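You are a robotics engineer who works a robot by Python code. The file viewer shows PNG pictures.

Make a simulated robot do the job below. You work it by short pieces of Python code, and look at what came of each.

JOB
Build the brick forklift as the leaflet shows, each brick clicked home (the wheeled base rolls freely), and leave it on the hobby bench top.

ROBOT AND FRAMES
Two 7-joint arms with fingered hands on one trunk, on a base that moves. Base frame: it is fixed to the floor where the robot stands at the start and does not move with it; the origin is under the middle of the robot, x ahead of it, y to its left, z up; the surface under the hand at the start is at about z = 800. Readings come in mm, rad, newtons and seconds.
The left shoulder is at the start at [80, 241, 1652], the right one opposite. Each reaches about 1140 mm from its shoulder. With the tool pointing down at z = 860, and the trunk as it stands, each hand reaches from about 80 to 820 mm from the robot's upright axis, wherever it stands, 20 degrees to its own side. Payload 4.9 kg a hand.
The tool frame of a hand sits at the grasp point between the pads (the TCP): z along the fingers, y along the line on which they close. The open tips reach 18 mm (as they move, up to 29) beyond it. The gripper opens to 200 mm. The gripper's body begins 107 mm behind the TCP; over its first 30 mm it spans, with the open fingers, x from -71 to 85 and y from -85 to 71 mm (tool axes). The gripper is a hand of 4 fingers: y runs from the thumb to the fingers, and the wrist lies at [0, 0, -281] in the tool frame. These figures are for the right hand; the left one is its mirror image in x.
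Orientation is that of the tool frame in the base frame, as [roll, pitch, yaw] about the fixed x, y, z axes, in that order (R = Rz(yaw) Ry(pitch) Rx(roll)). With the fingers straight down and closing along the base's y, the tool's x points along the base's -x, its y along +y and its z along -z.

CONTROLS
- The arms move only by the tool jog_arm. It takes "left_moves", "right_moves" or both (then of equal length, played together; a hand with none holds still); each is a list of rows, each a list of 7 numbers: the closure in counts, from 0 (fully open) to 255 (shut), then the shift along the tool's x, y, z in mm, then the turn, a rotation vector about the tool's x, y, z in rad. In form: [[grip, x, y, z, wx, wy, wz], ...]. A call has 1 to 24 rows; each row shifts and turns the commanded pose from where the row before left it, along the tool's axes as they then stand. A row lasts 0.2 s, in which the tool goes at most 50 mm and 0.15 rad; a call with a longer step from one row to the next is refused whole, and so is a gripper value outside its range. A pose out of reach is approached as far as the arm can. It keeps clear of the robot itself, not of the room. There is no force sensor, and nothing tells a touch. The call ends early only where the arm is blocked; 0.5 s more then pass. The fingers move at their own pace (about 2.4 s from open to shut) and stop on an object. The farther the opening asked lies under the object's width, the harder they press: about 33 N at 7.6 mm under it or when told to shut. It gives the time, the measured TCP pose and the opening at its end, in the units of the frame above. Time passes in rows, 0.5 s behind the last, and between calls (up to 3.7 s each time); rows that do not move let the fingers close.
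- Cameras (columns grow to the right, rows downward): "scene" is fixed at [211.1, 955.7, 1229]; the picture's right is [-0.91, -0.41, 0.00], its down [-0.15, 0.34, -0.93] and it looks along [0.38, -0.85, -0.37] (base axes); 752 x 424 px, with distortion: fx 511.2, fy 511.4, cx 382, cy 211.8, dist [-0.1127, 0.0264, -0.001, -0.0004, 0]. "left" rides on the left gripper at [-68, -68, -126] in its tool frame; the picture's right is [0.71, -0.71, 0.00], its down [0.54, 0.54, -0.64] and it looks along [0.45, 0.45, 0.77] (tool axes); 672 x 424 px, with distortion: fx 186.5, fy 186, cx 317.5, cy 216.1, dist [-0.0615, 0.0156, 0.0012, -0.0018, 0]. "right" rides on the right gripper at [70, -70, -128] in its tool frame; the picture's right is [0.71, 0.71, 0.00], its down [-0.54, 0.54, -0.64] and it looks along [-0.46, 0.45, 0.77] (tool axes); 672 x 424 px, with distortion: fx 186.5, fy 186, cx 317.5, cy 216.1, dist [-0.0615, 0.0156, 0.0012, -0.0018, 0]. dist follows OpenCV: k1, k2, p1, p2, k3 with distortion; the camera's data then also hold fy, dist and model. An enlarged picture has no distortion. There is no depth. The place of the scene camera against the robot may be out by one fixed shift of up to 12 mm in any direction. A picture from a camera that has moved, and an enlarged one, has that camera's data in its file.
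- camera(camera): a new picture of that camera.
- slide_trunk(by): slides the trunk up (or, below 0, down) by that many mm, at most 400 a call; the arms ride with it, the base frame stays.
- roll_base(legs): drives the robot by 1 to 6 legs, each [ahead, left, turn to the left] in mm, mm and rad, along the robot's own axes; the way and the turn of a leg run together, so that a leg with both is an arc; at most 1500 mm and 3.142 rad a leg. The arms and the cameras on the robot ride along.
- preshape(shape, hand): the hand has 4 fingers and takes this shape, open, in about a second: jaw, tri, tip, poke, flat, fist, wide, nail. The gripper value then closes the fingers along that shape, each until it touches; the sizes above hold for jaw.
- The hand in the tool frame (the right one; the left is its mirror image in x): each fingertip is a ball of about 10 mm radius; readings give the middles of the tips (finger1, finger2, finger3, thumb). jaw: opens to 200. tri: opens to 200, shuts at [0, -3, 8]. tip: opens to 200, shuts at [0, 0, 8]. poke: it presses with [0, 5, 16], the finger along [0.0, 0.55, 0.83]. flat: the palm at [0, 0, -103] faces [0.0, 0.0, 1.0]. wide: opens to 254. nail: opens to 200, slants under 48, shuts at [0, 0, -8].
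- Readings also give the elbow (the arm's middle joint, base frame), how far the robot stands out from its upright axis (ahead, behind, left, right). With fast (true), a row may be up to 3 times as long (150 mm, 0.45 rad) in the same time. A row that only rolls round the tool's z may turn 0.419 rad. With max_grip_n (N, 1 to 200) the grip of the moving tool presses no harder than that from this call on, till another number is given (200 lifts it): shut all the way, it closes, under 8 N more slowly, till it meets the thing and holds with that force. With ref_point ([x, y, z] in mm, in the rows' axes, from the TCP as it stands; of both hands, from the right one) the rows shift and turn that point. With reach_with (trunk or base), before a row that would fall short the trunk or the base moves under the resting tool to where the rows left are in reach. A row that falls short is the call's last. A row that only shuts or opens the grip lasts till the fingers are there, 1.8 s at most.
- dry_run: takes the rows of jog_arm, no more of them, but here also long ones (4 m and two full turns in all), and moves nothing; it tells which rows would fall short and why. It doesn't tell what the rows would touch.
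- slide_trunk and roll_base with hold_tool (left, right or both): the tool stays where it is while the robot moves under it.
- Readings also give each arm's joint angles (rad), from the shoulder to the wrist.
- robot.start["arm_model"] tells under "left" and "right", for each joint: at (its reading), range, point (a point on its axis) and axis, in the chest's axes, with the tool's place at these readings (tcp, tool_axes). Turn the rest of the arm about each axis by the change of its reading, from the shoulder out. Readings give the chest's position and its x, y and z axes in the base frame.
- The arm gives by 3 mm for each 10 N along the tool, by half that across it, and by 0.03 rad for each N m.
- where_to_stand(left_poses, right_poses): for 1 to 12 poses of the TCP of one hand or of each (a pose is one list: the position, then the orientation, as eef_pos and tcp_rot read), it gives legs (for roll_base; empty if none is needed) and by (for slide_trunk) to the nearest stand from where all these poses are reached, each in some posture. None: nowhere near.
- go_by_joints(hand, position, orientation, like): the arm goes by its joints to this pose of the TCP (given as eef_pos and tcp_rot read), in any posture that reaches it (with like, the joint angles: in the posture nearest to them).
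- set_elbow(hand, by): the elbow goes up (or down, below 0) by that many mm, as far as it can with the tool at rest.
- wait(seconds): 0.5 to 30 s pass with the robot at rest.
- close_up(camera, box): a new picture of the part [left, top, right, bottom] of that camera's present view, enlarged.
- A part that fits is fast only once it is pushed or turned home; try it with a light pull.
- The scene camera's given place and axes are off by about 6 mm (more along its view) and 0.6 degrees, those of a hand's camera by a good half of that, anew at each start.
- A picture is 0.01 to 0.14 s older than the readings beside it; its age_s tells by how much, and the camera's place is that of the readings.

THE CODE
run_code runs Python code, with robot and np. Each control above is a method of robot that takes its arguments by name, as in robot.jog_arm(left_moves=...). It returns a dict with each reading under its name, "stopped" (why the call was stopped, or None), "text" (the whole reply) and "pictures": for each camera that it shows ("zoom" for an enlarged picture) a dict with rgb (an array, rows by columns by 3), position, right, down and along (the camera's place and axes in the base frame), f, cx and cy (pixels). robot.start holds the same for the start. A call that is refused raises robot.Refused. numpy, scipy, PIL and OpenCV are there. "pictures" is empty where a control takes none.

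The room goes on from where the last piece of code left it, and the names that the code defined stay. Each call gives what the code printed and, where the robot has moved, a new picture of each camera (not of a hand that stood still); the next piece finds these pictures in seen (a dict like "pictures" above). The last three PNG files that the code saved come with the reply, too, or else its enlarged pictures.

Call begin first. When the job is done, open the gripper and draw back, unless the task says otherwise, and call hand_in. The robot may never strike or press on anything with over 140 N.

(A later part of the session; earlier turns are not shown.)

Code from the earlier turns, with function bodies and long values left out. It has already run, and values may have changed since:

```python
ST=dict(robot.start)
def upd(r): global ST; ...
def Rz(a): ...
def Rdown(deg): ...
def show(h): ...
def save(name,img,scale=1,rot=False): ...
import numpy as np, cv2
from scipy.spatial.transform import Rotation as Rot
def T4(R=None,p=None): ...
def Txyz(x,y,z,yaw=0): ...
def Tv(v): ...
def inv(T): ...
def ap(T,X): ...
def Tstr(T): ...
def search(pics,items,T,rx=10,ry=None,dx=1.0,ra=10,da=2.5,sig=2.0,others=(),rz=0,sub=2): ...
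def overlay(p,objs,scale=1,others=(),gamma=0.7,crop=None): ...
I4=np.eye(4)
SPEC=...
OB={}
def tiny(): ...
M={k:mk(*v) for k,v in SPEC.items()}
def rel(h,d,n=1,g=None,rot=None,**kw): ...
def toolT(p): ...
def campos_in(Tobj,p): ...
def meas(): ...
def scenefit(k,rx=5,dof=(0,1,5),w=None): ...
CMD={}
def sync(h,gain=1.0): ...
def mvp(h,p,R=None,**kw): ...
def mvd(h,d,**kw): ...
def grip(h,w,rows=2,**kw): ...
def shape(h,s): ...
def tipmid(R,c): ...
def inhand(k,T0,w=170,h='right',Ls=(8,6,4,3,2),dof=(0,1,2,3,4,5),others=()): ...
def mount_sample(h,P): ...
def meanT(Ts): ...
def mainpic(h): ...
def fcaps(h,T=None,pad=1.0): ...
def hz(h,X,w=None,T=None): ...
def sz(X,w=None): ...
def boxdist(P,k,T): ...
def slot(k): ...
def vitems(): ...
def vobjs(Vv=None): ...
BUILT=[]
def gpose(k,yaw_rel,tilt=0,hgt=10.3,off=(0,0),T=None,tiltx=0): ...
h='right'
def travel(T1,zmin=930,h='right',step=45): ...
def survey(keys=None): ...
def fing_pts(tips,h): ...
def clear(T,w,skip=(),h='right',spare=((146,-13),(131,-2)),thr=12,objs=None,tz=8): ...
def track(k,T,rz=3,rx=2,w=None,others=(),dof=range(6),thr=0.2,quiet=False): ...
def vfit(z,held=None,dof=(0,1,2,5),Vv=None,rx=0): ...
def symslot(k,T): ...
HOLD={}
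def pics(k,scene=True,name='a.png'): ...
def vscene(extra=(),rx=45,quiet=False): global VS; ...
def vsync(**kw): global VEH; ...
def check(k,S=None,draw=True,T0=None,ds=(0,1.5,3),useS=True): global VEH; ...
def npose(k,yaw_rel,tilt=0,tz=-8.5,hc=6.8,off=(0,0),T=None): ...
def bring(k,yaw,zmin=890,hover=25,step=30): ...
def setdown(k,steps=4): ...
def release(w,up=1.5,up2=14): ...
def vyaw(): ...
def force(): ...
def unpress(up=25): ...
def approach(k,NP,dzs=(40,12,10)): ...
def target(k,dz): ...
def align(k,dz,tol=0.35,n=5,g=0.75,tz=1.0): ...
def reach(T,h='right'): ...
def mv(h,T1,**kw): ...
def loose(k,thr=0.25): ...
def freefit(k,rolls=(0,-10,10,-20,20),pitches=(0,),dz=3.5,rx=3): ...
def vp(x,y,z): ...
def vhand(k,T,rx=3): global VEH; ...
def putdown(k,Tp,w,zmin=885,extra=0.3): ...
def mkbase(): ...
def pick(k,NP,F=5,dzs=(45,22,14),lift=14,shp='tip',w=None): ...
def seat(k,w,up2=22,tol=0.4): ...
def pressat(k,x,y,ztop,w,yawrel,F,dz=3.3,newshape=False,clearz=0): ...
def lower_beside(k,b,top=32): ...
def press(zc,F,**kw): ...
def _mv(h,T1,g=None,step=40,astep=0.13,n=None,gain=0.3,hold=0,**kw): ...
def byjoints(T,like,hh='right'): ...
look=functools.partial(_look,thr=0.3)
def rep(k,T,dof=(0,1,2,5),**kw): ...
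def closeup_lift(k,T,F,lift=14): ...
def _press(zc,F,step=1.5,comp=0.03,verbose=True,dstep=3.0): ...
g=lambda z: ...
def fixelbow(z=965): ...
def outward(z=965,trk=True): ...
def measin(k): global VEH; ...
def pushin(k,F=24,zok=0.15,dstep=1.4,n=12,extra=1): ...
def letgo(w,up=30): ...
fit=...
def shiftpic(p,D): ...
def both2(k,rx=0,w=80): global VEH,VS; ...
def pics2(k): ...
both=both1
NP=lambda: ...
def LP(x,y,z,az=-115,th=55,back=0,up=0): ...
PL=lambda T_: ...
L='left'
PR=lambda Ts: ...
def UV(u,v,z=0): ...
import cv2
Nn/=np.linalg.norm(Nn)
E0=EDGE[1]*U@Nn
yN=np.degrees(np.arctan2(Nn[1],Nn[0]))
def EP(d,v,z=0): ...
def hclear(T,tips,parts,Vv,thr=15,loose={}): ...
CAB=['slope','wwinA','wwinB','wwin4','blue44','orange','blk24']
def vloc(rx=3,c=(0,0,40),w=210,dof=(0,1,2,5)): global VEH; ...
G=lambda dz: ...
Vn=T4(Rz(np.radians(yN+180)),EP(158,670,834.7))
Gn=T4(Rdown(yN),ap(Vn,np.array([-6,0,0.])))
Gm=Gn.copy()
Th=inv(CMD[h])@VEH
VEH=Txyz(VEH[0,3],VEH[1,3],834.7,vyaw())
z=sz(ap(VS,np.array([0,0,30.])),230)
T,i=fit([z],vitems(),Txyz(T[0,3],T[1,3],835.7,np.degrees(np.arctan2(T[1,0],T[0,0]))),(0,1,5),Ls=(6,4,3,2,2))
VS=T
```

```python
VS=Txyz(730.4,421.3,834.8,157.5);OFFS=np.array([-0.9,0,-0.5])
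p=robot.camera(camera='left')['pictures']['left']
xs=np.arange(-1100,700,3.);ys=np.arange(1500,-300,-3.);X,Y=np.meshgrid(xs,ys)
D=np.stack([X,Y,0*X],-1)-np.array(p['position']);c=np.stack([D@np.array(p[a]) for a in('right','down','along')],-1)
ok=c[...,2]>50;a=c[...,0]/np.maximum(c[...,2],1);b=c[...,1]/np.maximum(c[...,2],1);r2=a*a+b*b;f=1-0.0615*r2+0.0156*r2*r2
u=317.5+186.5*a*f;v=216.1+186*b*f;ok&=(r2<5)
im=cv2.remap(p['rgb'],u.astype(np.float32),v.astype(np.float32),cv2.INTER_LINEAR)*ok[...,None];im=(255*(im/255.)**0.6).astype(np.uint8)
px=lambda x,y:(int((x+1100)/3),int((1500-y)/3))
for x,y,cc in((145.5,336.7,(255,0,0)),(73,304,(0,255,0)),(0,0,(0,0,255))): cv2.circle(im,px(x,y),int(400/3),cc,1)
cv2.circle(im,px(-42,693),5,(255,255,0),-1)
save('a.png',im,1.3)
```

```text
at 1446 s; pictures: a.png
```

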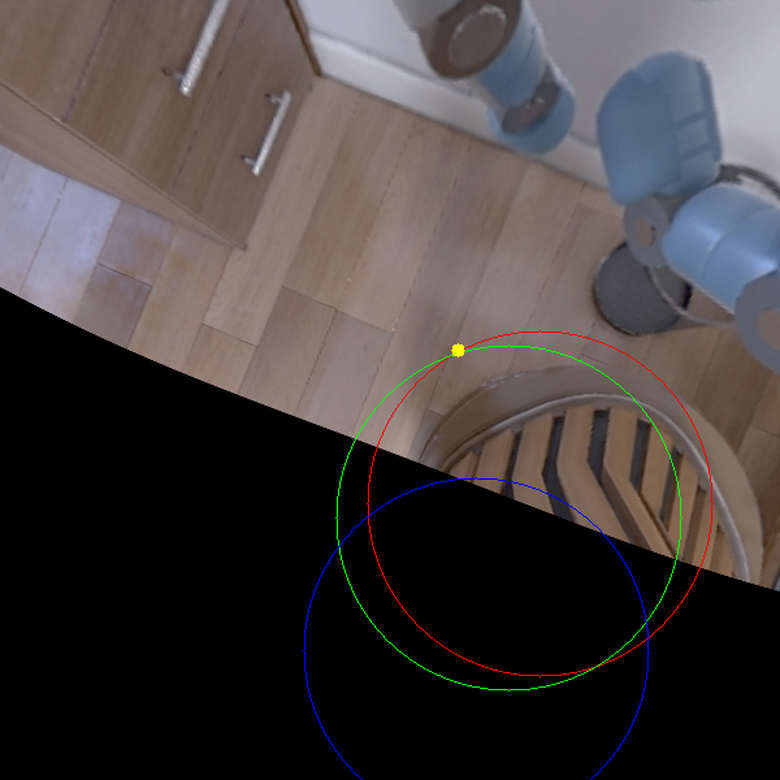

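```python
r=upd(robot.slide_trunk(by=40));r=upd(robot.roll_base(legs=[[-80,0,0]]));print(r['stopped'],ST['robot x, y, heading'],ST['chest position'])
sync(h,1.0);sync(L,1.0);show(h);show(L)
vsync();z=vloc(rx=5)
k='blkwinA';NP=lambda:gpose(k,90,0,30)
ob=dict(OB);ob.pop('base');print(hclear(NP(),[[146,0,-13],[0,49,8],[-146,0,-13],[0,-49,8]],CAB+['blueA','blueB','wht24'],VEH,thr=30), clear(NP(),78,(k,),thr=30))
tiny()
```

```text
None [67.5, 302.3, 0.43] [65.6, 303.9, 1622.1]
right [ 658.7  383.8 1005.5] [  0.15  -0.06 -22.44] open 91.4 q [-0.09  0.12 -0.05  1.8   0.01 -1.92 -0.6 ] t 1449.1
left [-116.9  659.2  828.9] [  0.15  -0.11 -65.81] open 0.0 q [-0.01 -1.09  0.37  1.97  0.41 -0.95 -0.42] t 1449.1
scene veh [730.44 421.28 834.80] yaw 157.54 tilt moved [-0.04  0.01] 0.43
veh [728.42 420.21 832.95] yaw 157.55 tiltY 0.00 tiltX 0.00 0.43 tcp in veh [ 50.53  60.28 172.55]
{'f:slope': 5.2, 'f:wwinB': 17.5, 'f:blue44': 17.7, 'f:blueA': 28.4, 'f:blueB': 14.6, 'f:bench': 19.6, 't:bench': 19.6} {'s+:table': 29.6, 'f:base': 25.9, 's-:table': 29.6, 't:brown': 29.4}
at 1449 s; pictures: scene, right, left, z.png
```

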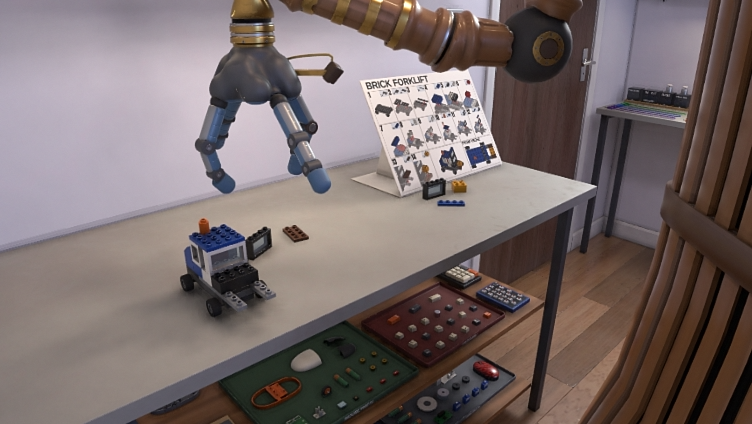

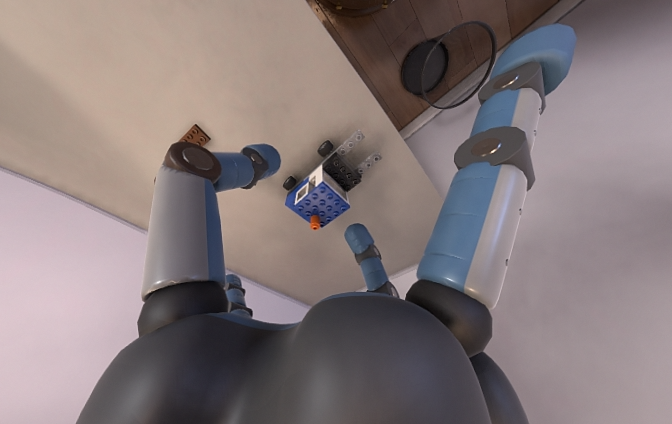

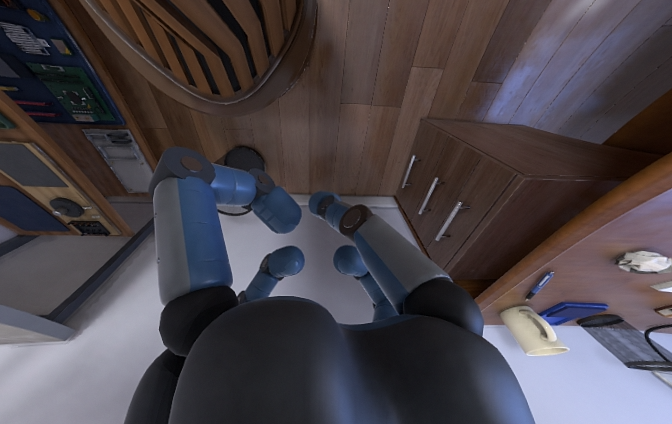

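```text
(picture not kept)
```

```python
vsync()
ALLV=CAB+['blueA','blueB','wht24']
for tx in(-6,-3,0,3,6):
    print(tx,hclear(gpose(k,90,0,30,tiltx=tx),[[146,0,-13],[0,48,8],[-146,0,-13],[0,-48,8]],ALLV,VEH,thr=25))
for kk,parts in(('blkwinA',ALLV),('blkwinB',ALLV+['blkwinA'])):
  for tilt in(0,-5,-10):
    T=gpose(kk,-270,tilt,28,T=VEH@slot(kk));o={}
    for s_,z_ in((116,7),(130,-2),(146,-13)):
        for a,b in hclear(T,[[s_,0,z_],[0,40,8],[-s_,0,z_],[0,-40,8]],parts,VEH,thr=20).items():
            if a[0] not in 'ft': o[a]=min(o.get(a,99),b)
    print(kk,tilt,np.round(T[:3,0],2),o)
```

```text
scene veh [730.43 421.28 834.80] yaw 157.54 tilt moved [0. 0.] 0.43
-6 {'f:slope': 14.8, 'f:wwinB': 23.6, 'f:blue44': 23.6, 'f:blueB': 22.6, 'f:bench': 24.6, 't:bench': 14.6}
-3 {'f:slope': 10.4, 'f:wwinB': 20.6, 'f:blue44': 20.6, 'f:blueB': 19.1, 'f:bench': 22.1, 't:bench': 17.1}
0 {'f:slope': 5.9, 'f:wwinB': 17.8, 'f:blue44': 18.2, 'f:blueB': 15.6, 'f:bench': 19.6, 't:bench': 19.6}
3 {'f:slope': 1.3, 'f:wwinB': 15.4, 'f:blue44': 16.7, 'f:blueA': 24.3, 'f:blueB': 11.7, 'f:bench': 17.1, 't:bench': 22.1}
6 {'f:slope': -2.5, 'f:wwinB': 13.2, 'f:blue44': 15.1, 'f:blueA': 20.2, 'f:blueB': 7.6, 'f:bench': 14.6, 't:bench': 24.6}
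blkwinA 0 [-0.92  0.38  0.  ] {'s-:slope': -4.7, 's-:wwinA': 19.3, 's-:wwinB': 19.3, 's-:blue44': 15.0, 's-:orange': 12.3, 's-:blueB': 14.5}
blkwinA -5 [-0.92  0.38 -0.09] {'s-:slope': 5.4, 's-:wwinA': 19.6, 's-:wwinB': 19.6, 's-:blue44': 13.6, 's-:orange': 11.5}
blkwinA -10 [-0.91  0.38 -0.17] {'s-:slope': 15.4, 's-:blue44': 14.2, 's-:orange': 9.4}
blkwinB 0 [-0.92  0.38  0.  ] {'s-:orange': 17.0}
blkwinB -5 [-0.92  0.38 -0.09] {'s-:orange': 18.6}
blkwinB -10 [-0.91  0.38 -0.17] {}
at 1449 s; pictures: 3197_zoom.png
```

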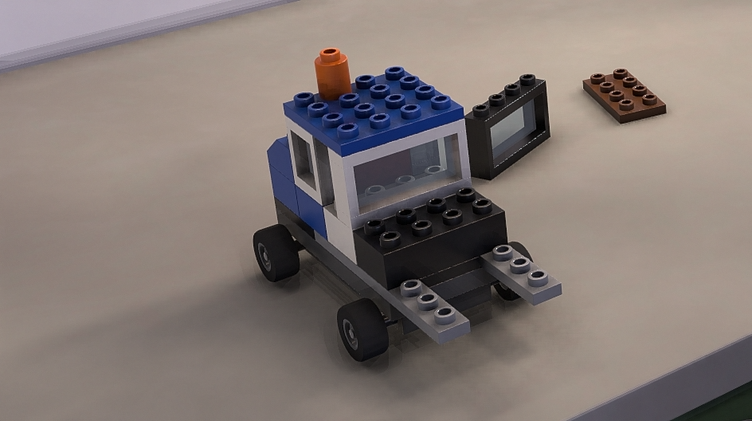

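```python
NP=lambda:gpose(k,90,0,30,(0,1.2),tiltx=-1.5)
grip(h,76,rows=3,max_grip_n=200)
travel(T4(None,[0,0,120])@NP(),zmin=960,step=35);show(h)
z,T=look(k,dof=(0,1,2,5),rx=5);OB[k]=T
for dz in(50,26,14):
    mv(h,T4(None,[0,0,dz])@NP(),step=10 if dz>40 else 6,gain=0.3 if dz>40 else 0);z,T=look(k,dof=(0,1,2,5),rx=3);OB[k]=T
mv(h,NP(),step=4,gain=0);z,T=rep(k,T)
closeup_lift(k,T,4,lift=10)
grip(h,0,rows=3,max_grip_n=15);z,T=track(k,CMD[h]@HOLD['T']);HOLD['T']=inv(CMD[h])@T
vsync()
save('a.png',overlay(z,[(M[k],T,(255,255,0))]))
```

```text
grip 76 -> 76.8 [-0.1, 47.3, 7.0] [-0.4, -47.2, 8.3]
right [773.3 274.2 959.1] [1.47 0.29 2.96] open 76.9 q [ 0.14  0.23  0.02  1.55  0.02 -1.77 -1.35] t 1452.2
blkwinA [765.81 275.05 804.15] yaw -86.91 tiltY 0.00 tiltX 0.00 | tool [-5.36 -2.70 -156.01] yaw -89.89 tiltY -1.49 tiltX 0.08 0.47
blkwinA [766.34 274.40 803.07] yaw -86.78 tiltY 0.00 tiltX 0.00 | tool [-1.32 -2.85 -89.29] yaw -89.80 tiltY -1.46 tiltX 0.05 0.45
blkwinA [767.00 273.80 803.50] yaw -87.02 tiltY 0.00 tiltX 0.00 | tool [-0.57 -2.09 -63.54] yaw -90.23 tiltY -1.50 tiltX 0.01 0.44
blkwinA [766.74 274.10 803.80] yaw -87.30 tiltY 0.00 tiltX 0.00 | tool [-1.44 -0.83 -51.70] yaw -90.29 tiltY -1.50 tiltX 0.01 0.43
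841.8 in tool [-0.85 -0.91 -37.90] yaw -89.80 tiltY -1.50 tiltX -0.01 [-0.1, 47.3, 7.0] [-0.4, -47.2, 8.3] 76.9
grip 0 -> 60.9 [-0.2, 39.2, 8.0] [0.3, -39.1, 8.3]
t1460.2 z841.8 blkwinA in tool [-1.31 -1.39 -38.14] yaw -89.88 tiltY -1.92 tiltX -0.02 0.4 60.9
t1461.1 z851.8 blkwinA in tool [-1.38 -1.59 -37.85] yaw -90.04 tiltY -2.07 tiltX 0.05 0.39 60.9
[[125.4, -0.4, 0.8], [-0.2, 39.2, 8.0], [-126.1, 0.2, 1.4], [0.3, -39.1, 8.3]]
grip 0 -> 60.0 [0.1, 39.2, 7.7] [0.4, -37.5, 7.7]
t1462.2 z851.8 blkwinA in tool [-1.40 -1.48 -37.30] yaw -90.05 tiltY -1.72 tiltX 0.08 0.4 60.0
scene veh [730.42 421.28 834.80] yaw 157.54 tilt moved [ 0.01 -0.  ] 0.42
at 1462 s; pictures: scene, right, a.png
```

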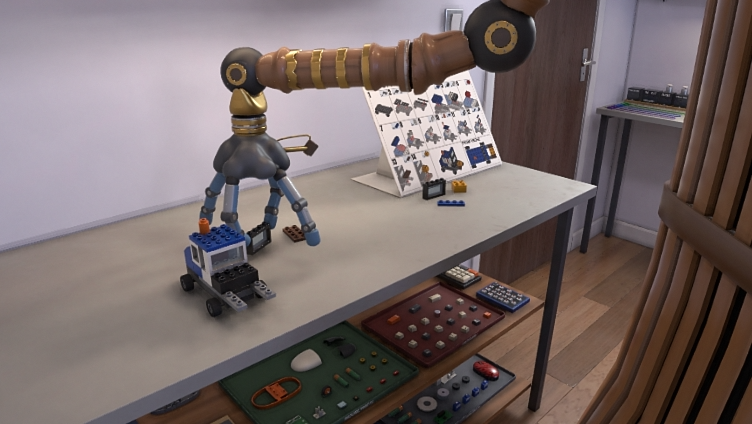

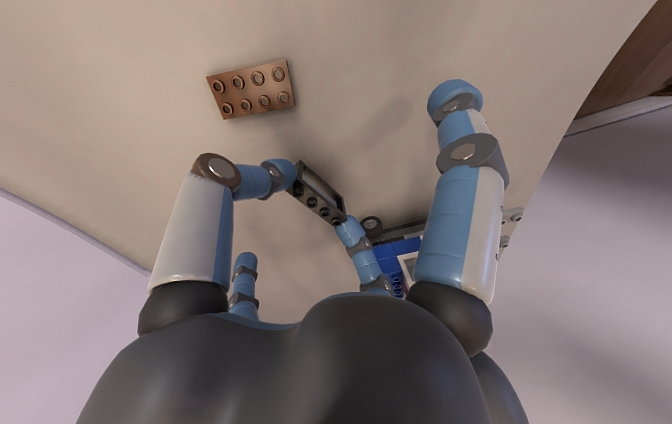

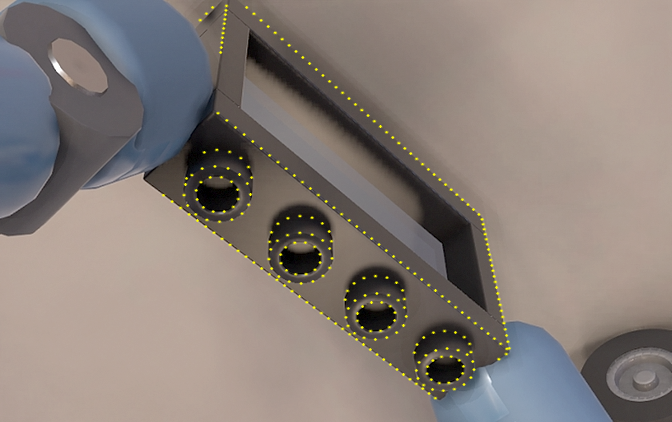

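```python
mvd(h,[0,-4,118],step=15)
E=bring(k,-22,zmin=968,hover=55,step=25)
align(k,28,1.0,1);align(k,13,0.8,2);align(k,7,0.6,2);pics(k)
save('b.png',g(sz(vp(0,0,50),240)),1.5)
```

```text
scene veh [730.46 421.28 834.80] yaw 157.54 tilt moved [-0.04 -0.01] 0.42
right [679.4 443.9 953.9] [  1.75  -0.11 -22.21] open 60.0 q [-0.14  0.19 -0.08  1.58  0.03 -1.75 -0.54] t 1467.4
scene veh [730.41 421.30 834.80] yaw 157.54 tilt moved [ 0.05 -0.  ] 0.43
t1467 z952.9 err(veh axes) [-0.78 -2.19 55.31] yaw 0.27 tiltY 0.13 tiltX -0.11 | inhand [ 1.25 -1.36 37.38] veh [728.2  419.92 834.32] 0.4 60.0
t1469 z925.6 err(veh axes) [-0.71 -0.38 26.42] yaw 0.11 tiltY -0.36 tiltX -0.00 | inhand [ 1.02 -1.01 37.96] veh [727.81 420.24 835.34] 0.41 60.0
t1471 z912.2 err(veh axes) [0.91 0.40 15.02] yaw -0.29 tiltY 0.41 tiltX -0.02 | inhand [ 1.25 -1.32 37.43] veh [728.44 420.01 833.84] 0.43 60.0
t1471 z910.7 err(veh axes) [-0.25 0.35 12.77] yaw -0.22 tiltY 0.10 tiltX -0.02 | inhand [ 1.24 -1.3  37.46] veh [728.17 420.58 834.55] 0.44 60.0
t1472 z904.9 err(veh axes) [0.44 -0.58 6.99] yaw 0.37 tiltY -0.02 tiltX -0.03 | inhand [ 1.22 -1.24 37.55] veh [728.25 419.58 834.47] 0.43 60.0
t1472 z904.9 err(veh axes) [0.25 0.64 7.02] yaw 0.04 tiltY -0.00 tiltX 0.00 | inhand [ 1.23 -1.24 37.55] veh [728.7  420.29 834.45] 0.44 60.0
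at 1472 s; pictures: scene, right, a.png, b.png
```

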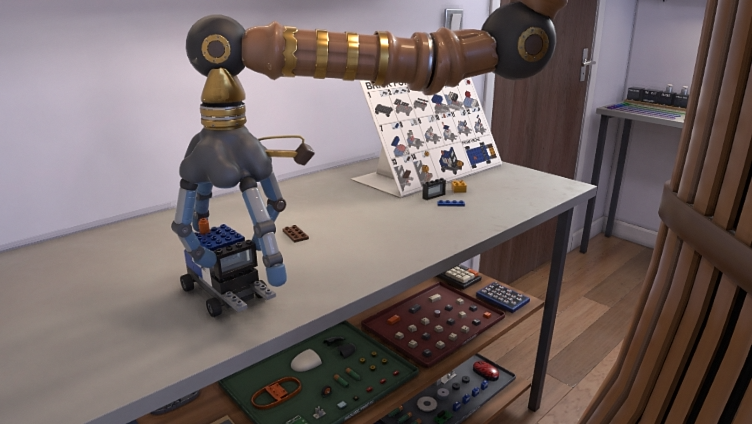

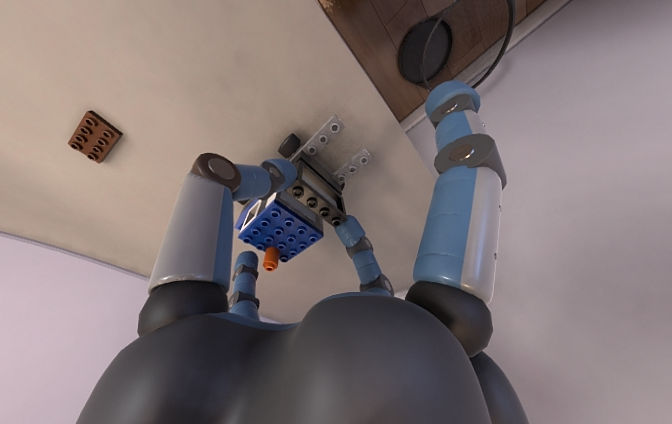

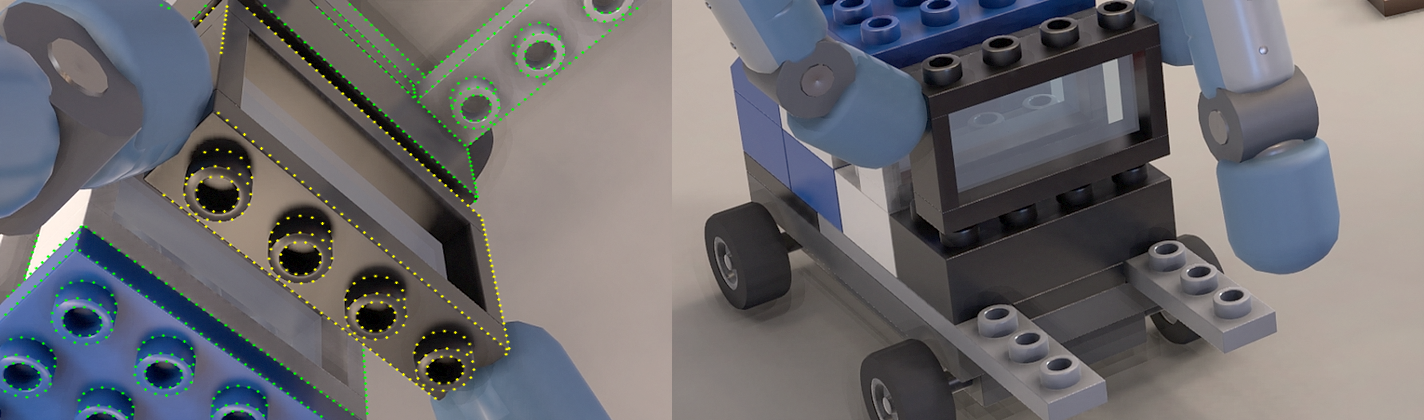

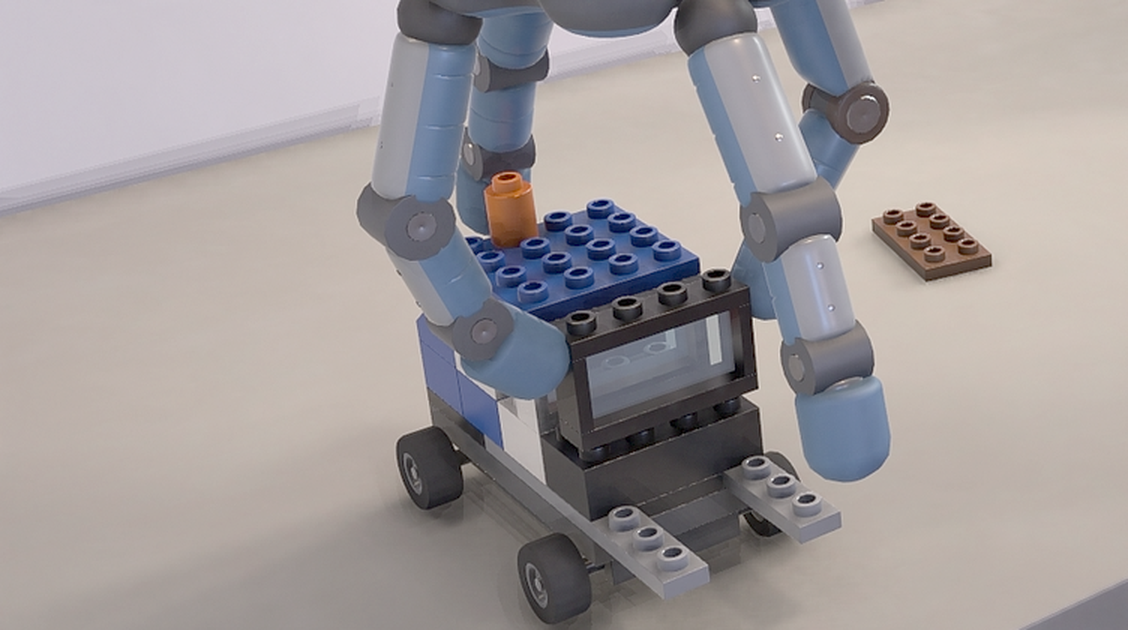

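```python
def measin(k,pitch=True):
    global VEH
    S=HOLD['S'];E0_=HOLD['E'];R0=E0_[:3,:3]
    z=hz(h,ap(VEH@S,np.array([0,0,M[k].H*0.55])),max(112,SPEC[k][1]*22,SPEC[k][2]*30));z2=hz(h,ap(VEH,np.array([S[0,3]*0.5,0,S[2,3]*0.7])),210)
    Tl=T4(R0@S[:3,:3],S[:3,3]+[0,0,max(0.3,E0_[2,3])])
    Vv,i=vfit([z,z2],(M[k],VEH@Tl),rx=2.4,dof=(0,1,2,4,5) if pitch else (0,1,2,5));VEH=Vv;OB['base']=VEH;best=None
    oth=[(m_,t_@Txyz(0,0,-0.8)) for (m_,t_),n in zip(vobjs(),['base']+BUILT) if n!=k]
    for a_,b_,dz in((0,0,0),(2,0,0),(-2,0,0),(0,2,0),(0,-2,0),(0,0,-1),(0,0,-2)):
        Ti=Vv@T4(Rot.from_euler('xy',[a_,b_],degrees=True).as_matrix()@Tl[:3,:3],Tl[:3,3]+[0,0,dz])
        Tp,j=fit([z],[(M[k],I4)],Ti,range(6),others=oth,Ls=(8,6,4,3,2),prior=(Ti,np.r_[[.2]*2,5,[.1]*3]))
        if best is None or j['sc']>best[1]:best=(Tp,j['sc'])
    Tp=best[0];Sw=Vv@S
    E=T4(Vv[:3,:3].T)@T4(None,Tp[:3,3]-Sw[:3,3])@T4(Tp[:3,:3]@Sw[:3,:3].T@Vv[:3,:3])
    HOLD['E']=E;HOLD['T']=inv(CMD[h])@Tp;HOLD['z']=(z,z2,Tp)
    top=ap(E,np.array([0,0,M[k].H]));HOLD['pitch']=np.degrees(np.arcsin(-VEH[2,0]))
    print('t%.0f'%ST['time'],k,Tstr(E),'top',np.round(top[:2],2),'sc',round(best[1],2),round(i['sc'],2),'F',round(force()),'pitch %.2f'%HOLD['pitch'],'veh',VEH[:3,3],'ih',HOLD['T'][:3,3])
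    return E,top
def pushin(k,F=24,zok=0.15,dstep=1.2,n=14,extra=1,pmax=1.5):
    ex=0
    for i in range(n):
        mvd(h,[0,0,-dstep],step=1.5,gain=0);E,top=measin(k);f=force()
        if np.hypot(*top[:2])>2.2: print('leaning');break
        if HOLD['pitch']>pmax: print('tipping');break
        if E[2,3]<zok:
            ex+=1
            if ex>extra: break
        if f>F: break
    return E,top
align(k,5.3,0.35,4);setdown(k,4);E=HOLD['E']
assert np.hypot(*E[:2,3])<0.8
E,top=pushin(k,F=24);pics(k)
```

```text
t1473 z903.2 err(veh axes) [0.09 -0.42 5.53] yaw -0.15 tiltY -0.01 tiltX -0.00 | inhand [ 1.23 -1.25 37.54] veh [728.67 420.01 834.23] 0.44 60.0
t1473 z903.0 err(veh axes) [0.07 -0.09 5.10] yaw -0.14 tiltY -0.01 tiltX -0.00 | inhand [ 1.23 -1.24 37.55] veh [728.77 420.11 834.47] 0.44 60.0
t1474 z902.0 err(veh axes) [-0.00 0.40 4.52] yaw -0.14 tiltY -0.01 tiltX 0.00 | inhand [ 1.23 -1.25 37.54] veh [728.88 420.58 834.07] 0.44 60.0
t1474 z901.0 err(veh axes) [0.10 0.24 3.78] yaw -0.19 tiltY -0.19 tiltX 0.11 | inhand [ 1.33 -1.32 37.31] veh [728.91 420.64 834.03] 0.44 60.0
t1475 z900.0 err(veh axes) [0.10 0.19 3.60] yaw -0.15 tiltY -0.78 tiltX 0.30 | inhand [ 1.67 -1.55 37.13] veh [728.49 420.5  833.39] 0.44 60.0
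t1475 blkwinA [0.01 0.03 3.23] yaw -0.13 tiltY -1.28 tiltX 0.09 top [-0.84 -0.03] sc 0.49 0.45 F 7 pitch -0.35 veh [728.02 420.93 832.13] ih [ 1.99 -1.23 37.24]
t1476 blkwinA [-0.01 -0.00 3.14] yaw -0.13 tiltY -1.71 tiltX 0.11 top [-1.15 -0.07] sc 0.49 0.45 F 9 pitch -0.35 veh [727.8  421.02 831.08] ih [ 2.21 -1.2  37.18]
t1477 blkwinA [0.01 0.01 3.01] yaw -0.12 tiltY -3.27 tiltX 0.09 top [-2.15 -0.04] sc 0.45 0.45 F 11 pitch -0.35 veh [727.   421.35 830.32] ih [ 3.09 -1.21 36.86]
t1477 blkwinA [-0.00 0.01 2.82] yaw -0.05 tiltY -4.87 tiltX -0.02 top [-3.22  0.02] sc 0.47 0.45 F 16 pitch -0.33 veh [726.18 421.68 829.58] ih [ 3.97 -1.2  36.62]
leaning
at 1478 s; pictures: scene, right, a.png
```

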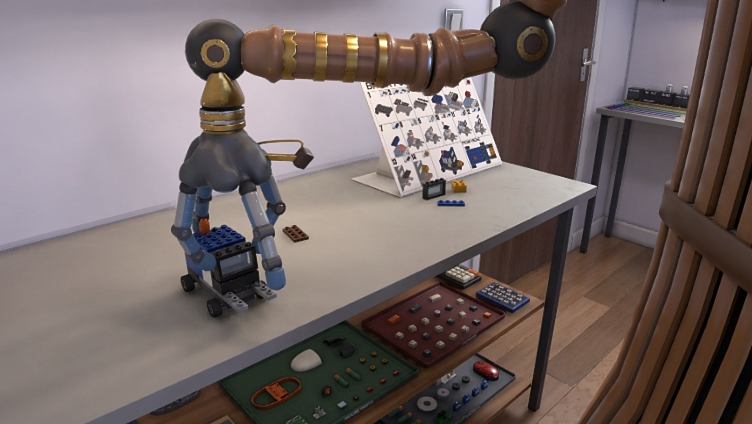

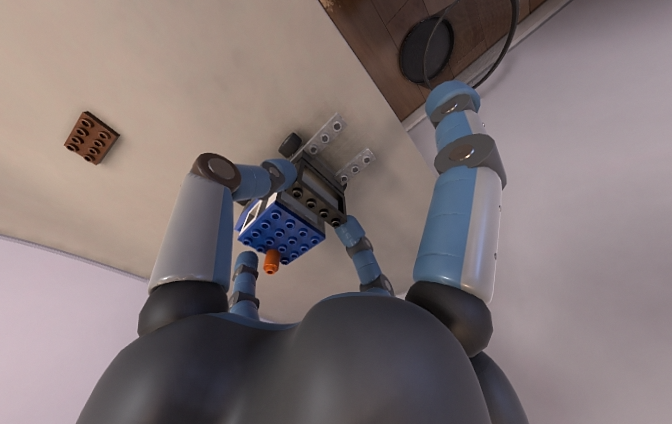

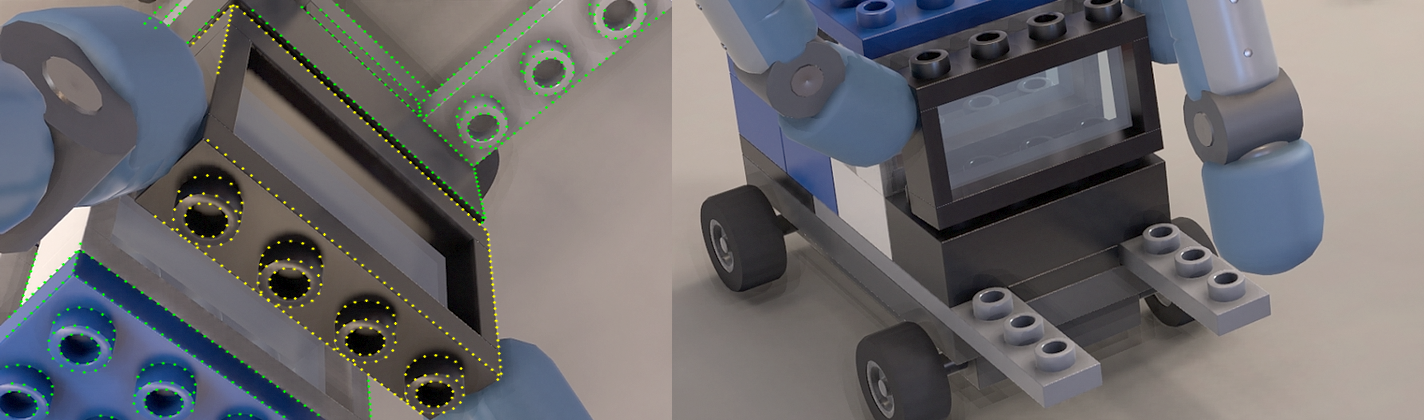

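```python
mvd(h,[0,0,4.5],step=1.2,gain=0);E,top=measin(k)
mvd(h,[0,0,2.5],step=1,gain=0);E,top=measin(k)
mvd(h,[0,0,4],step=1.5,gain=0);VEH=Txyz(VEH[0,3],VEH[1,3],834.3,vyaw());E=both(k,rx=3)
grip(h,0,rows=4,max_grip_n=30);E=both(k);print(ST[h+'_fingertips']);pics(k)
```

```text
t1478 blkwinA [0.05 -0.01 2.41] yaw 0.01 tiltY -7.42 tiltX 0.13 top [-4.84 -0.1 ] sc 0.42 0.45 F 3 pitch -0.25 veh [725.25 422.21 833.75] ih [ 5.14 -1.07 37.44]
t1479 blkwinA [0.02 -0.02 2.35] yaw 0.05 tiltY -5.94 tiltX 0.11 top [-3.9 -0.1] sc 0.42 0.44 F -4 pitch -0.75 veh [725.57 422.   835.34] ih [ 4.48 -1.08 37.91]
t1480 z906.2 err(veh axes) [1.84 0.26 3.77] yaw 0.75 tiltY -6.87 tiltX 0.04 | inhand [ 4.55 -1.03 37.86] veh [727.43 420.95 838.71] 0.22 60.2
grip 0 -> 59.9 [0.5, 38.7, 7.2] [-1.0, -37.8, 7.2]
t1481 z906.2 err(veh axes) [1.76 0.17 3.61] yaw 0.86 tiltY -6.51 tiltX -0.08 | inhand [ 4.29 -0.83 37.64] veh [727.58 420.83 839.09] 0.21 59.9
[[116.2, 0.1, 5.8], [0.5, 38.7, 7.2], [-114.9, 0.3, 6.6], [-1.0, -37.8, 7.2]]
at 1481 s; pictures: scene, right, a.png
```

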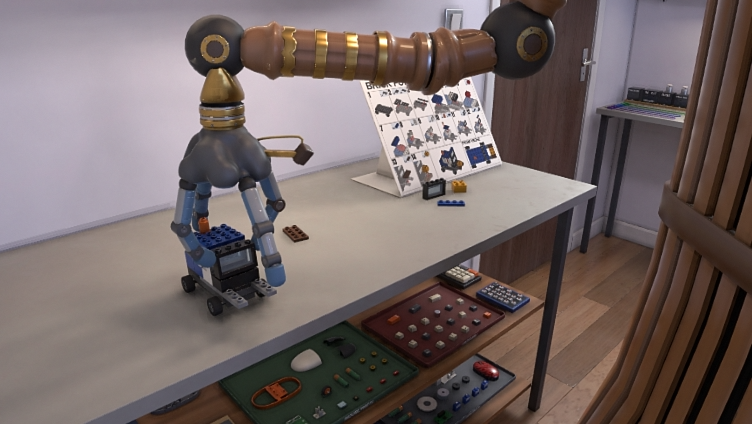

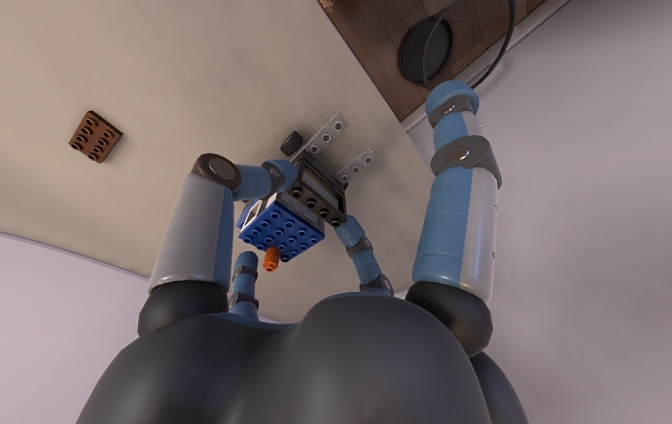

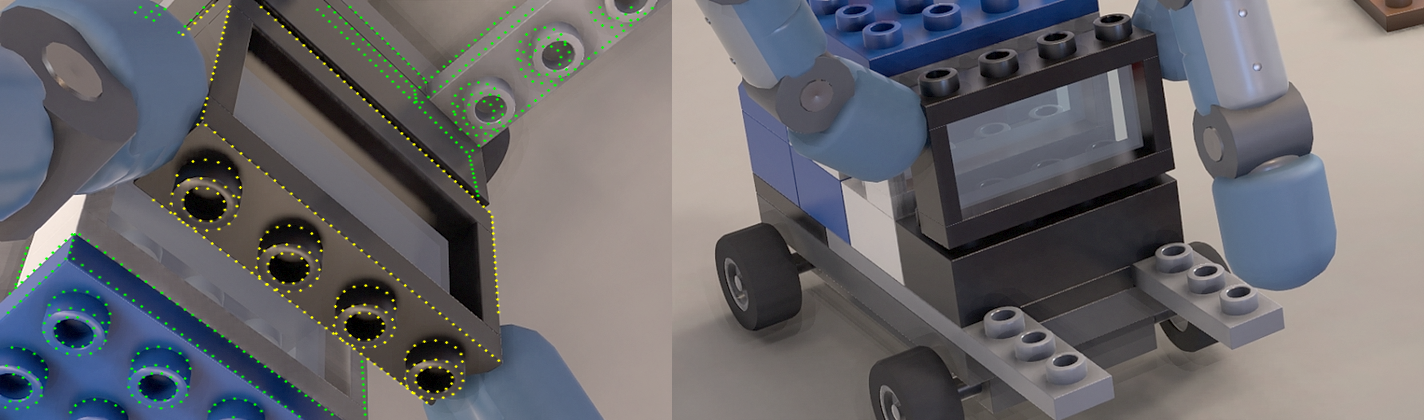

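```python
HOLD['E']=T4(Rot.from_euler('y',-5,degrees=True).as_matrix(),[0,0,2.4])
mvd(h,[0,0,-5.5],step=1.2,gain=0);VEH=Txyz(725.4,422.1,834.2,157.5);E,top=measin(k)
def pivot(deg,z_above=0,dz=0):
    """turn the hand about the vehicle's y axis through the held part's foot"""
    c=ap(VEH@HOLD['S'],np.array([0,0,HOLD['E'][2,3]+z_above]));ax=VEH[:3,1]
    D=T4(None,c+[0,0,dz])@T4(Rot.from_rotvec(ax*np.radians(deg)).as_matrix())@T4(None,-c)
    mv(h,D@CMD[h],step=1.5,astep=0.02,gain=0)
tiltY=lambda E:np.degrees(np.arctan2(E[0,2],E[2,2]))
for i in range(4):
    d=np.clip(1.5-tiltY(E),-2.5,2.5)
    if abs(d)<0.4: break
    pivot(d);E,top=measin(k)
show(h);pics(k)
```

```text
t1483 blkwinA [-0.01 -0.03 2.43] yaw 0.09 tiltY -3.57 tiltX 0.01 top [-2.37 -0.04] sc 0.39 0.43 F 1 pitch -0.29 veh [727.31 421.24 834.42] ih [ 2.79 -0.91 37.7 ]
t1483 blkwinA [-0.00 -0.04 2.41] yaw 0.02 tiltY -3.69 tiltX 0.07 top [-2.44 -0.08] sc 0.44 0.45 F 0 pitch 0.21 veh [726.49 421.78 835.17] ih [ 3.99 -0.84 37.42]
t1484 blkwinA [-0.01 -0.02 2.44] yaw 0.08 tiltY -2.06 tiltX -0.12 top [-1.37  0.05] sc 0.45 0.45 F -1 pitch 0.06 veh [725.97 421.74 834.84] ih [ 4.38 -0.8  37.54]
t1485 blkwinA [0.00 -0.03 2.58] yaw -0.15 tiltY 0.75 tiltX 0.08 top [ 0.5  -0.08] sc 0.45 0.43 F -2 pitch 0.17 veh [726.26 421.66 834.83] ih [ 4.15 -0.91 37.54]
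t1486 blkwinA [0.01 -0.02 2.63] yaw -0.06 tiltY 1.73 tiltX -0.15 top [1.15 0.08] sc 0.44 0.44 F -1 pitch -0.40 veh [725.84 422.03 834.34] ih [ 4.38 -0.78 37.4 ]
right [674.9 443.5 900.7] [  1.52  -8.08 -22.61] open 60.0 q [-0.17  0.14 -0.12  1.52 -0.1  -1.57 -0.46] t 1486.1
at 1486 s; pictures: scene, right, a.png
```

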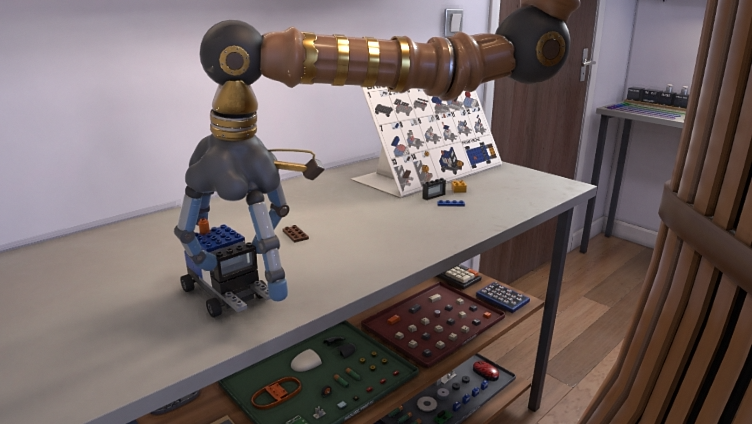

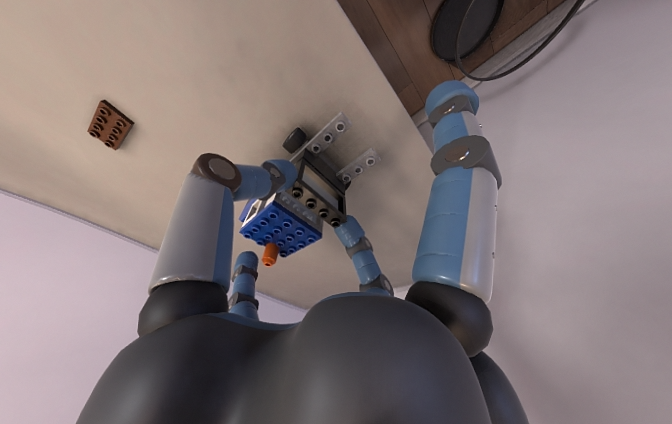

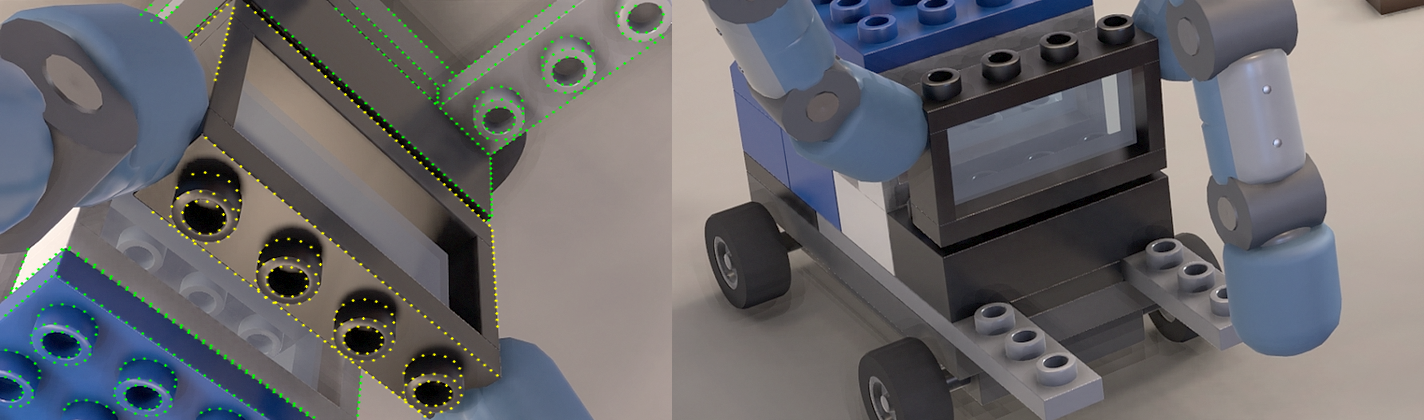

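```python
E,top=pushin(k,F=24,dstep=1.3);pics(k)
```

```text
t1487 blkwinA [-0.00 -0.02 2.64] yaw -0.02 tiltY 1.81 tiltX -0.23 top [1.19 0.14] sc 0.44 0.45 F 1 pitch -0.09 veh [726.14 421.95 833.56] ih [ 4.19 -0.76 37.19]
t1487 blkwinA [-0.01 -0.02 2.58] yaw -0.05 tiltY 2.11 tiltX -0.18 top [1.38 0.1 ] sc 0.43 0.46 F 5 pitch -0.11 veh [726.05 422.8  832.56] ih [ 4.53 -0.84 36.88]
t1488 blkwinA [-0.03 0.00 2.58] yaw -0.05 tiltY 3.94 tiltX -0.18 top [2.58 0.12] sc 0.37 0.45 F 9 pitch -0.18 veh [726.82 422.41 831.5 ] ih [ 3.59 -0.89 36.71]
leaning
at 1488 s; pictures: scene, a.png
```

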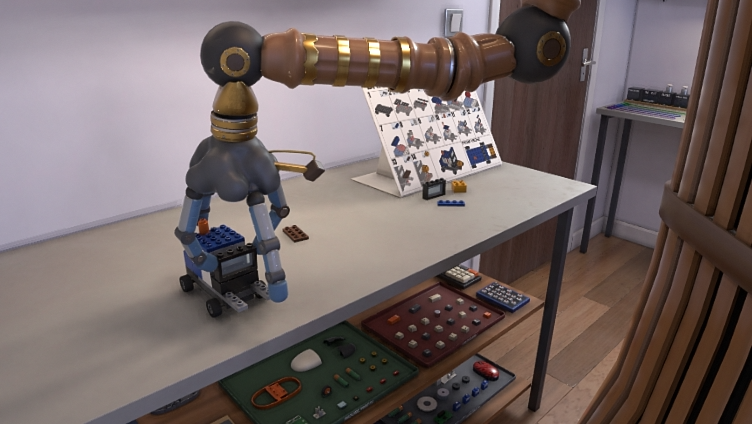

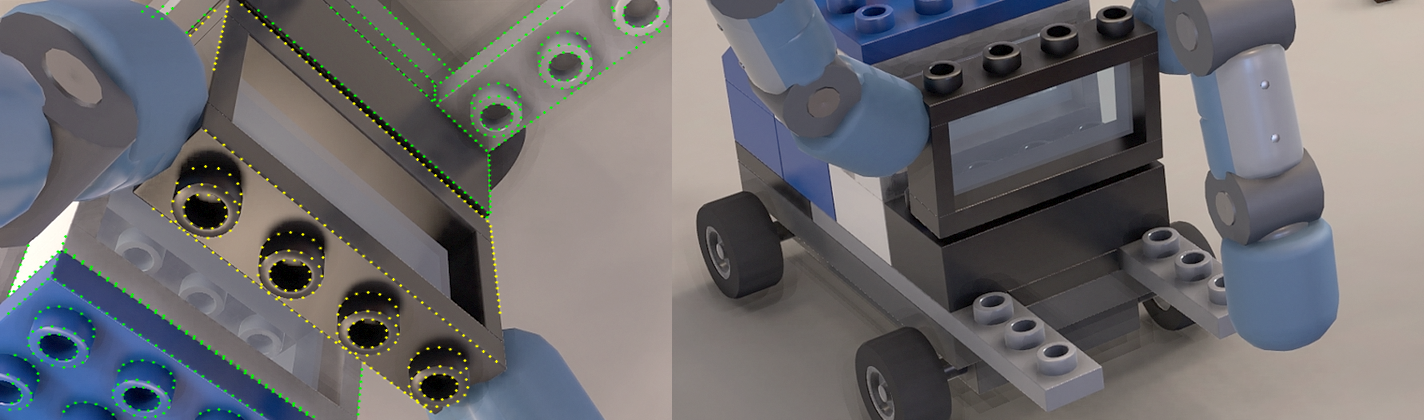

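```python
mvd(h,[0,0,3.2],step=1.2,gain=0);HOLD['E']=T4(Rot.from_euler('y',3.5,degrees=True).as_matrix(),[0,0,2.5]);E,top=measin(k)
for i in range(4):
    d=np.clip(0-tiltY(E),-2.5,2.5)
    if abs(d)<0.5: break
    pivot(d);E,top=measin(k)
grip(h,78,rows=3);E,top=measin(k);show(h)
T=HOLD['z'][2];Gl=gpose(k,-270,-12,11,T=VEH@slot(k)@Txyz(0,0,E[2,3]));print(np.round(Gl,2))
o={}
for s_,z_ in((115,7),(130,-2),(146,-13)):
    for a,b in hclear(T4(None,[0,0,-2.6])@Gl,[[s_,0,z_],[0,40,8],[-s_,0,z_],[0,-40,8]],ALLV+['grayA','grayB'],VEH,thr=14).items(): o[a]=min(o.get(a,99),b)
print(o);pics(k)
```

```text
t1489 blkwinA [-0.00 -0.02 2.52] yaw -0.04 tiltY 4.04 tiltX -0.13 top [2.66 0.07] sc 0.4 0.43 F -1 pitch -0.13 veh [727.   422.38 834.31] ih [ 3.52 -0.85 37.21]
t1491 blkwinA [0.04 0.04 2.80] yaw -0.25 tiltY 4.17 tiltX -0.21 top [2.8  0.17] sc 0.49 0.43 F 0 pitch -0.11 veh [728.25 421.52 834.51] ih [ 2.08 -0.96 36.9 ]
t1492 blkwinA [-0.01 0.02 2.74] yaw -0.27 tiltY 2.51 tiltX -0.17 top [1.65 0.13] sc 0.49 0.44 F 2 pitch 0.01 veh [728.74 421.19 834.54] ih [ 1.51 -0.98 37.07]
t1493 blkwinA [0.01 0.01 2.73] yaw -0.35 tiltY 0.80 tiltX -0.04 top [0.53 0.03] sc 0.5 0.43 F -4 pitch -0.21 veh [728.96 421.08 834.41] ih [ 1.17 -1.06 37.  ]
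t1493 blkwinA [0.00 0.01 2.73] yaw -0.26 tiltY -0.07 tiltX -0.15 top [-0.04  0.12] sc 0.5 0.44 F -3 pitch -0.38 veh [728.74 420.94 834.1 ] ih [ 1.23 -1.01 37.14]
grip 78 -> 78.5 [0.7, 48.7, 7.8] [-1.0, -48.7, 7.9]
t1495 blkwinA [0.02 -0.03 2.82] yaw -0.26 tiltY -0.18 tiltX -0.26 top [-0.1   0.14] sc 0.52 0.45 F -5 pitch -0.21 veh [728.36 420.56 835.37] ih [ 1.53 -1.44 35.95]
right [678.3 442.  898.9] [  1.52  -0.06 -22.44] open 78.5 q [-0.14  0.19 -0.08  1.46  0.03 -1.62 -0.53] t 1495.0
[[ -0.91   0.38   0.19 675.12]
 [  0.37   0.93  -0.08 442.31]
 [ -0.21   0.    -0.98 883.11]
 [  0.     0.     0.     1.  ]]
{'f:blk24': 0.3, 's-:slope': 2.8, 's-:blue44': 8.3, 's-:orange': 2.7, 't:blk24': 0.3}
at 1495 s; pictures: scene, right, a.png
```

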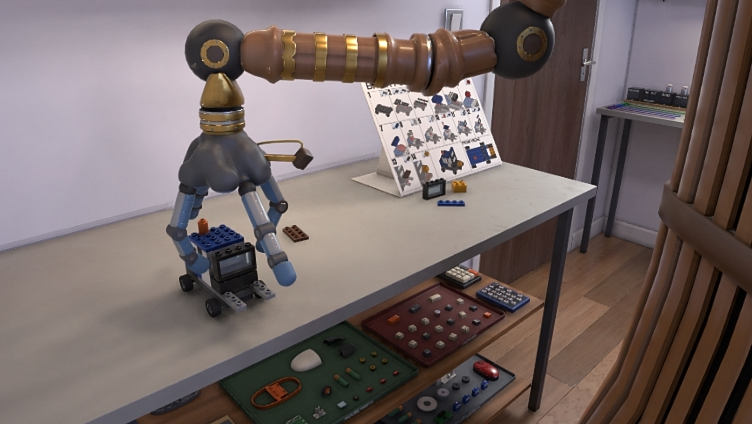

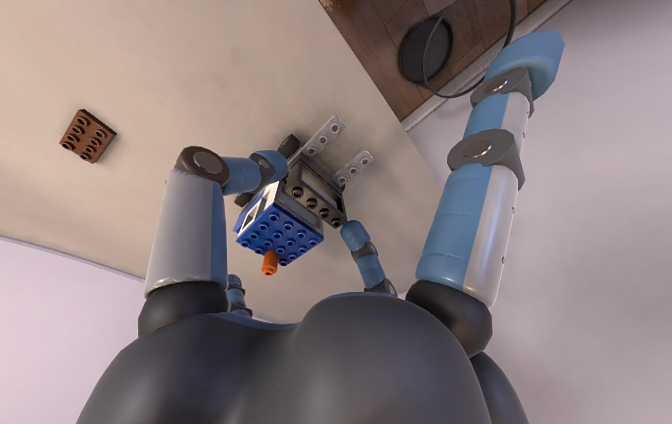

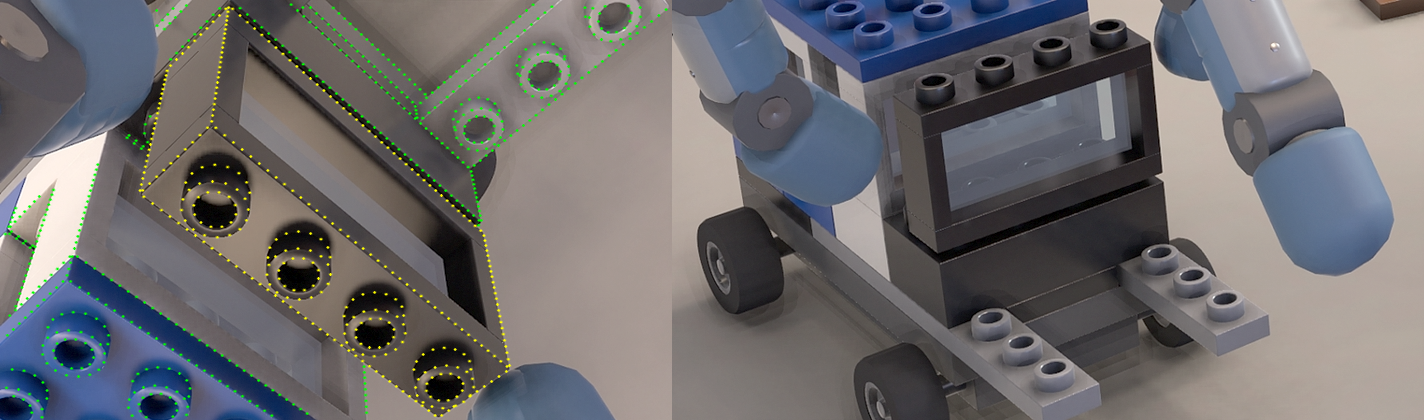

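```python
def flatV():
    global VEH
    VEH=Txyz(VEH[0,3],VEH[1,3],VEH[2,3],vyaw());OB['base']=VEH
flatV()
GL=lambda:gpose(k,-270,-8,13,T=VEH@slot(k)@Txyz(0,0,2.8))
o={}
for s_,z_ in((115,7),(130,-2),(146,-13)):
    for a,b in hclear(T4(None,[0,0,-2.6])@GL(),[[s_,0,z_],[0,40,8],[-s_,0,z_],[0,-40,8]],ALLV+['grayA','grayB'],VEH,thr=14).items(): o[a]=min(o.get(a,99),b)
print(o)
def tipin(T): return ap(inv(T),ap(CMD[h],np.array([0,0,8.])))
for i in range(5):
    T1=GL()
    if i: D=inv(CMD[h])@T1;T1=CMD[h]@Tv(np.r_[D[:3,3],Rot.from_matrix(D[:3,:3]).as_rotvec()]*0.75)
    mv(h,T1,step=3,astep=0.03,gain=0);E,top=measin(k,pitch=False);c=ap(inv(VEH),ap(CMD[h],np.array([0,0,8.])))-[56,0,25.6+2.8];print('tips',c)
    if abs(c[0])<0.3 and abs(c[1])<0.8 and i: break
grip(h,0,rows=4,max_grip_n=4);E,top=measin(k,pitch=False)
grip(h,0,rows=3,max_grip_n=22);E,top=measin(k);print(tipin(HOLD['z'][2]),ST[h+'_fingertips']);pics(k)
```

```text
{'f:blk24': 1.7, 's-:slope': -3.5, 's-:blue44': 10.1, 's-:orange': 4.5, 't:blk24': 1.7}
t1497 blkwinA [0.06 -0.04 2.75] yaw 0.08 tiltY -0.48 tiltX -0.47 top [-0.26  0.27] sc 0.46 0.45 F -7 pitch -0.00 veh [728.93 420.79 835.7 ] ih [ 1.39  0.44 20.65]
tips [ 0.44  0.4  12.97]
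t1497 blkwinA [0.06 -0.07 2.53] yaw 0.00 tiltY -1.04 tiltX -0.34 top [-0.63  0.15] sc 0.45 0.45 F -1 pitch -0.00 veh [728.95 421.33 834.75] ih [ 2.11  0.64 21.98]
tips [-0.08  0.57 14.16]
grip 0 -> 61.9 [0.2, 41.5, 8.3] [-0.1, -38.2, 7.6]
t1499 blkwinA [0.06 -0.05 2.49] yaw -0.21 tiltY -1.16 tiltX -0.12 top [-0.71  0.03] sc 0.39 0.44 F -2 pitch -0.00 veh [728.8  421.25 834.95] ih [ 2.18  0.44 21.81]
grip 0 -> 61.1 [0.1, 38.7, 6.4] [-0.1, -37.1, 6.9]
t1500 blkwinA [0.03 -0.04 2.43] yaw -0.30 tiltY -1.00 tiltX -0.11 top [-0.63  0.04] sc 0.39 0.44 F -2 pitch -0.41 veh [728.53 421.54 835.13] ih [ 2.25  0.56 21.28]
[ 0.53  0.05 13.47] [[115.5, -0.4, 5.9], [0.1, 38.7, 6.4], [-116.7, 0.0, 5.3], [-0.1, -37.1, 6.9]]
at 1501 s; pictures: scene, right, a.png
```

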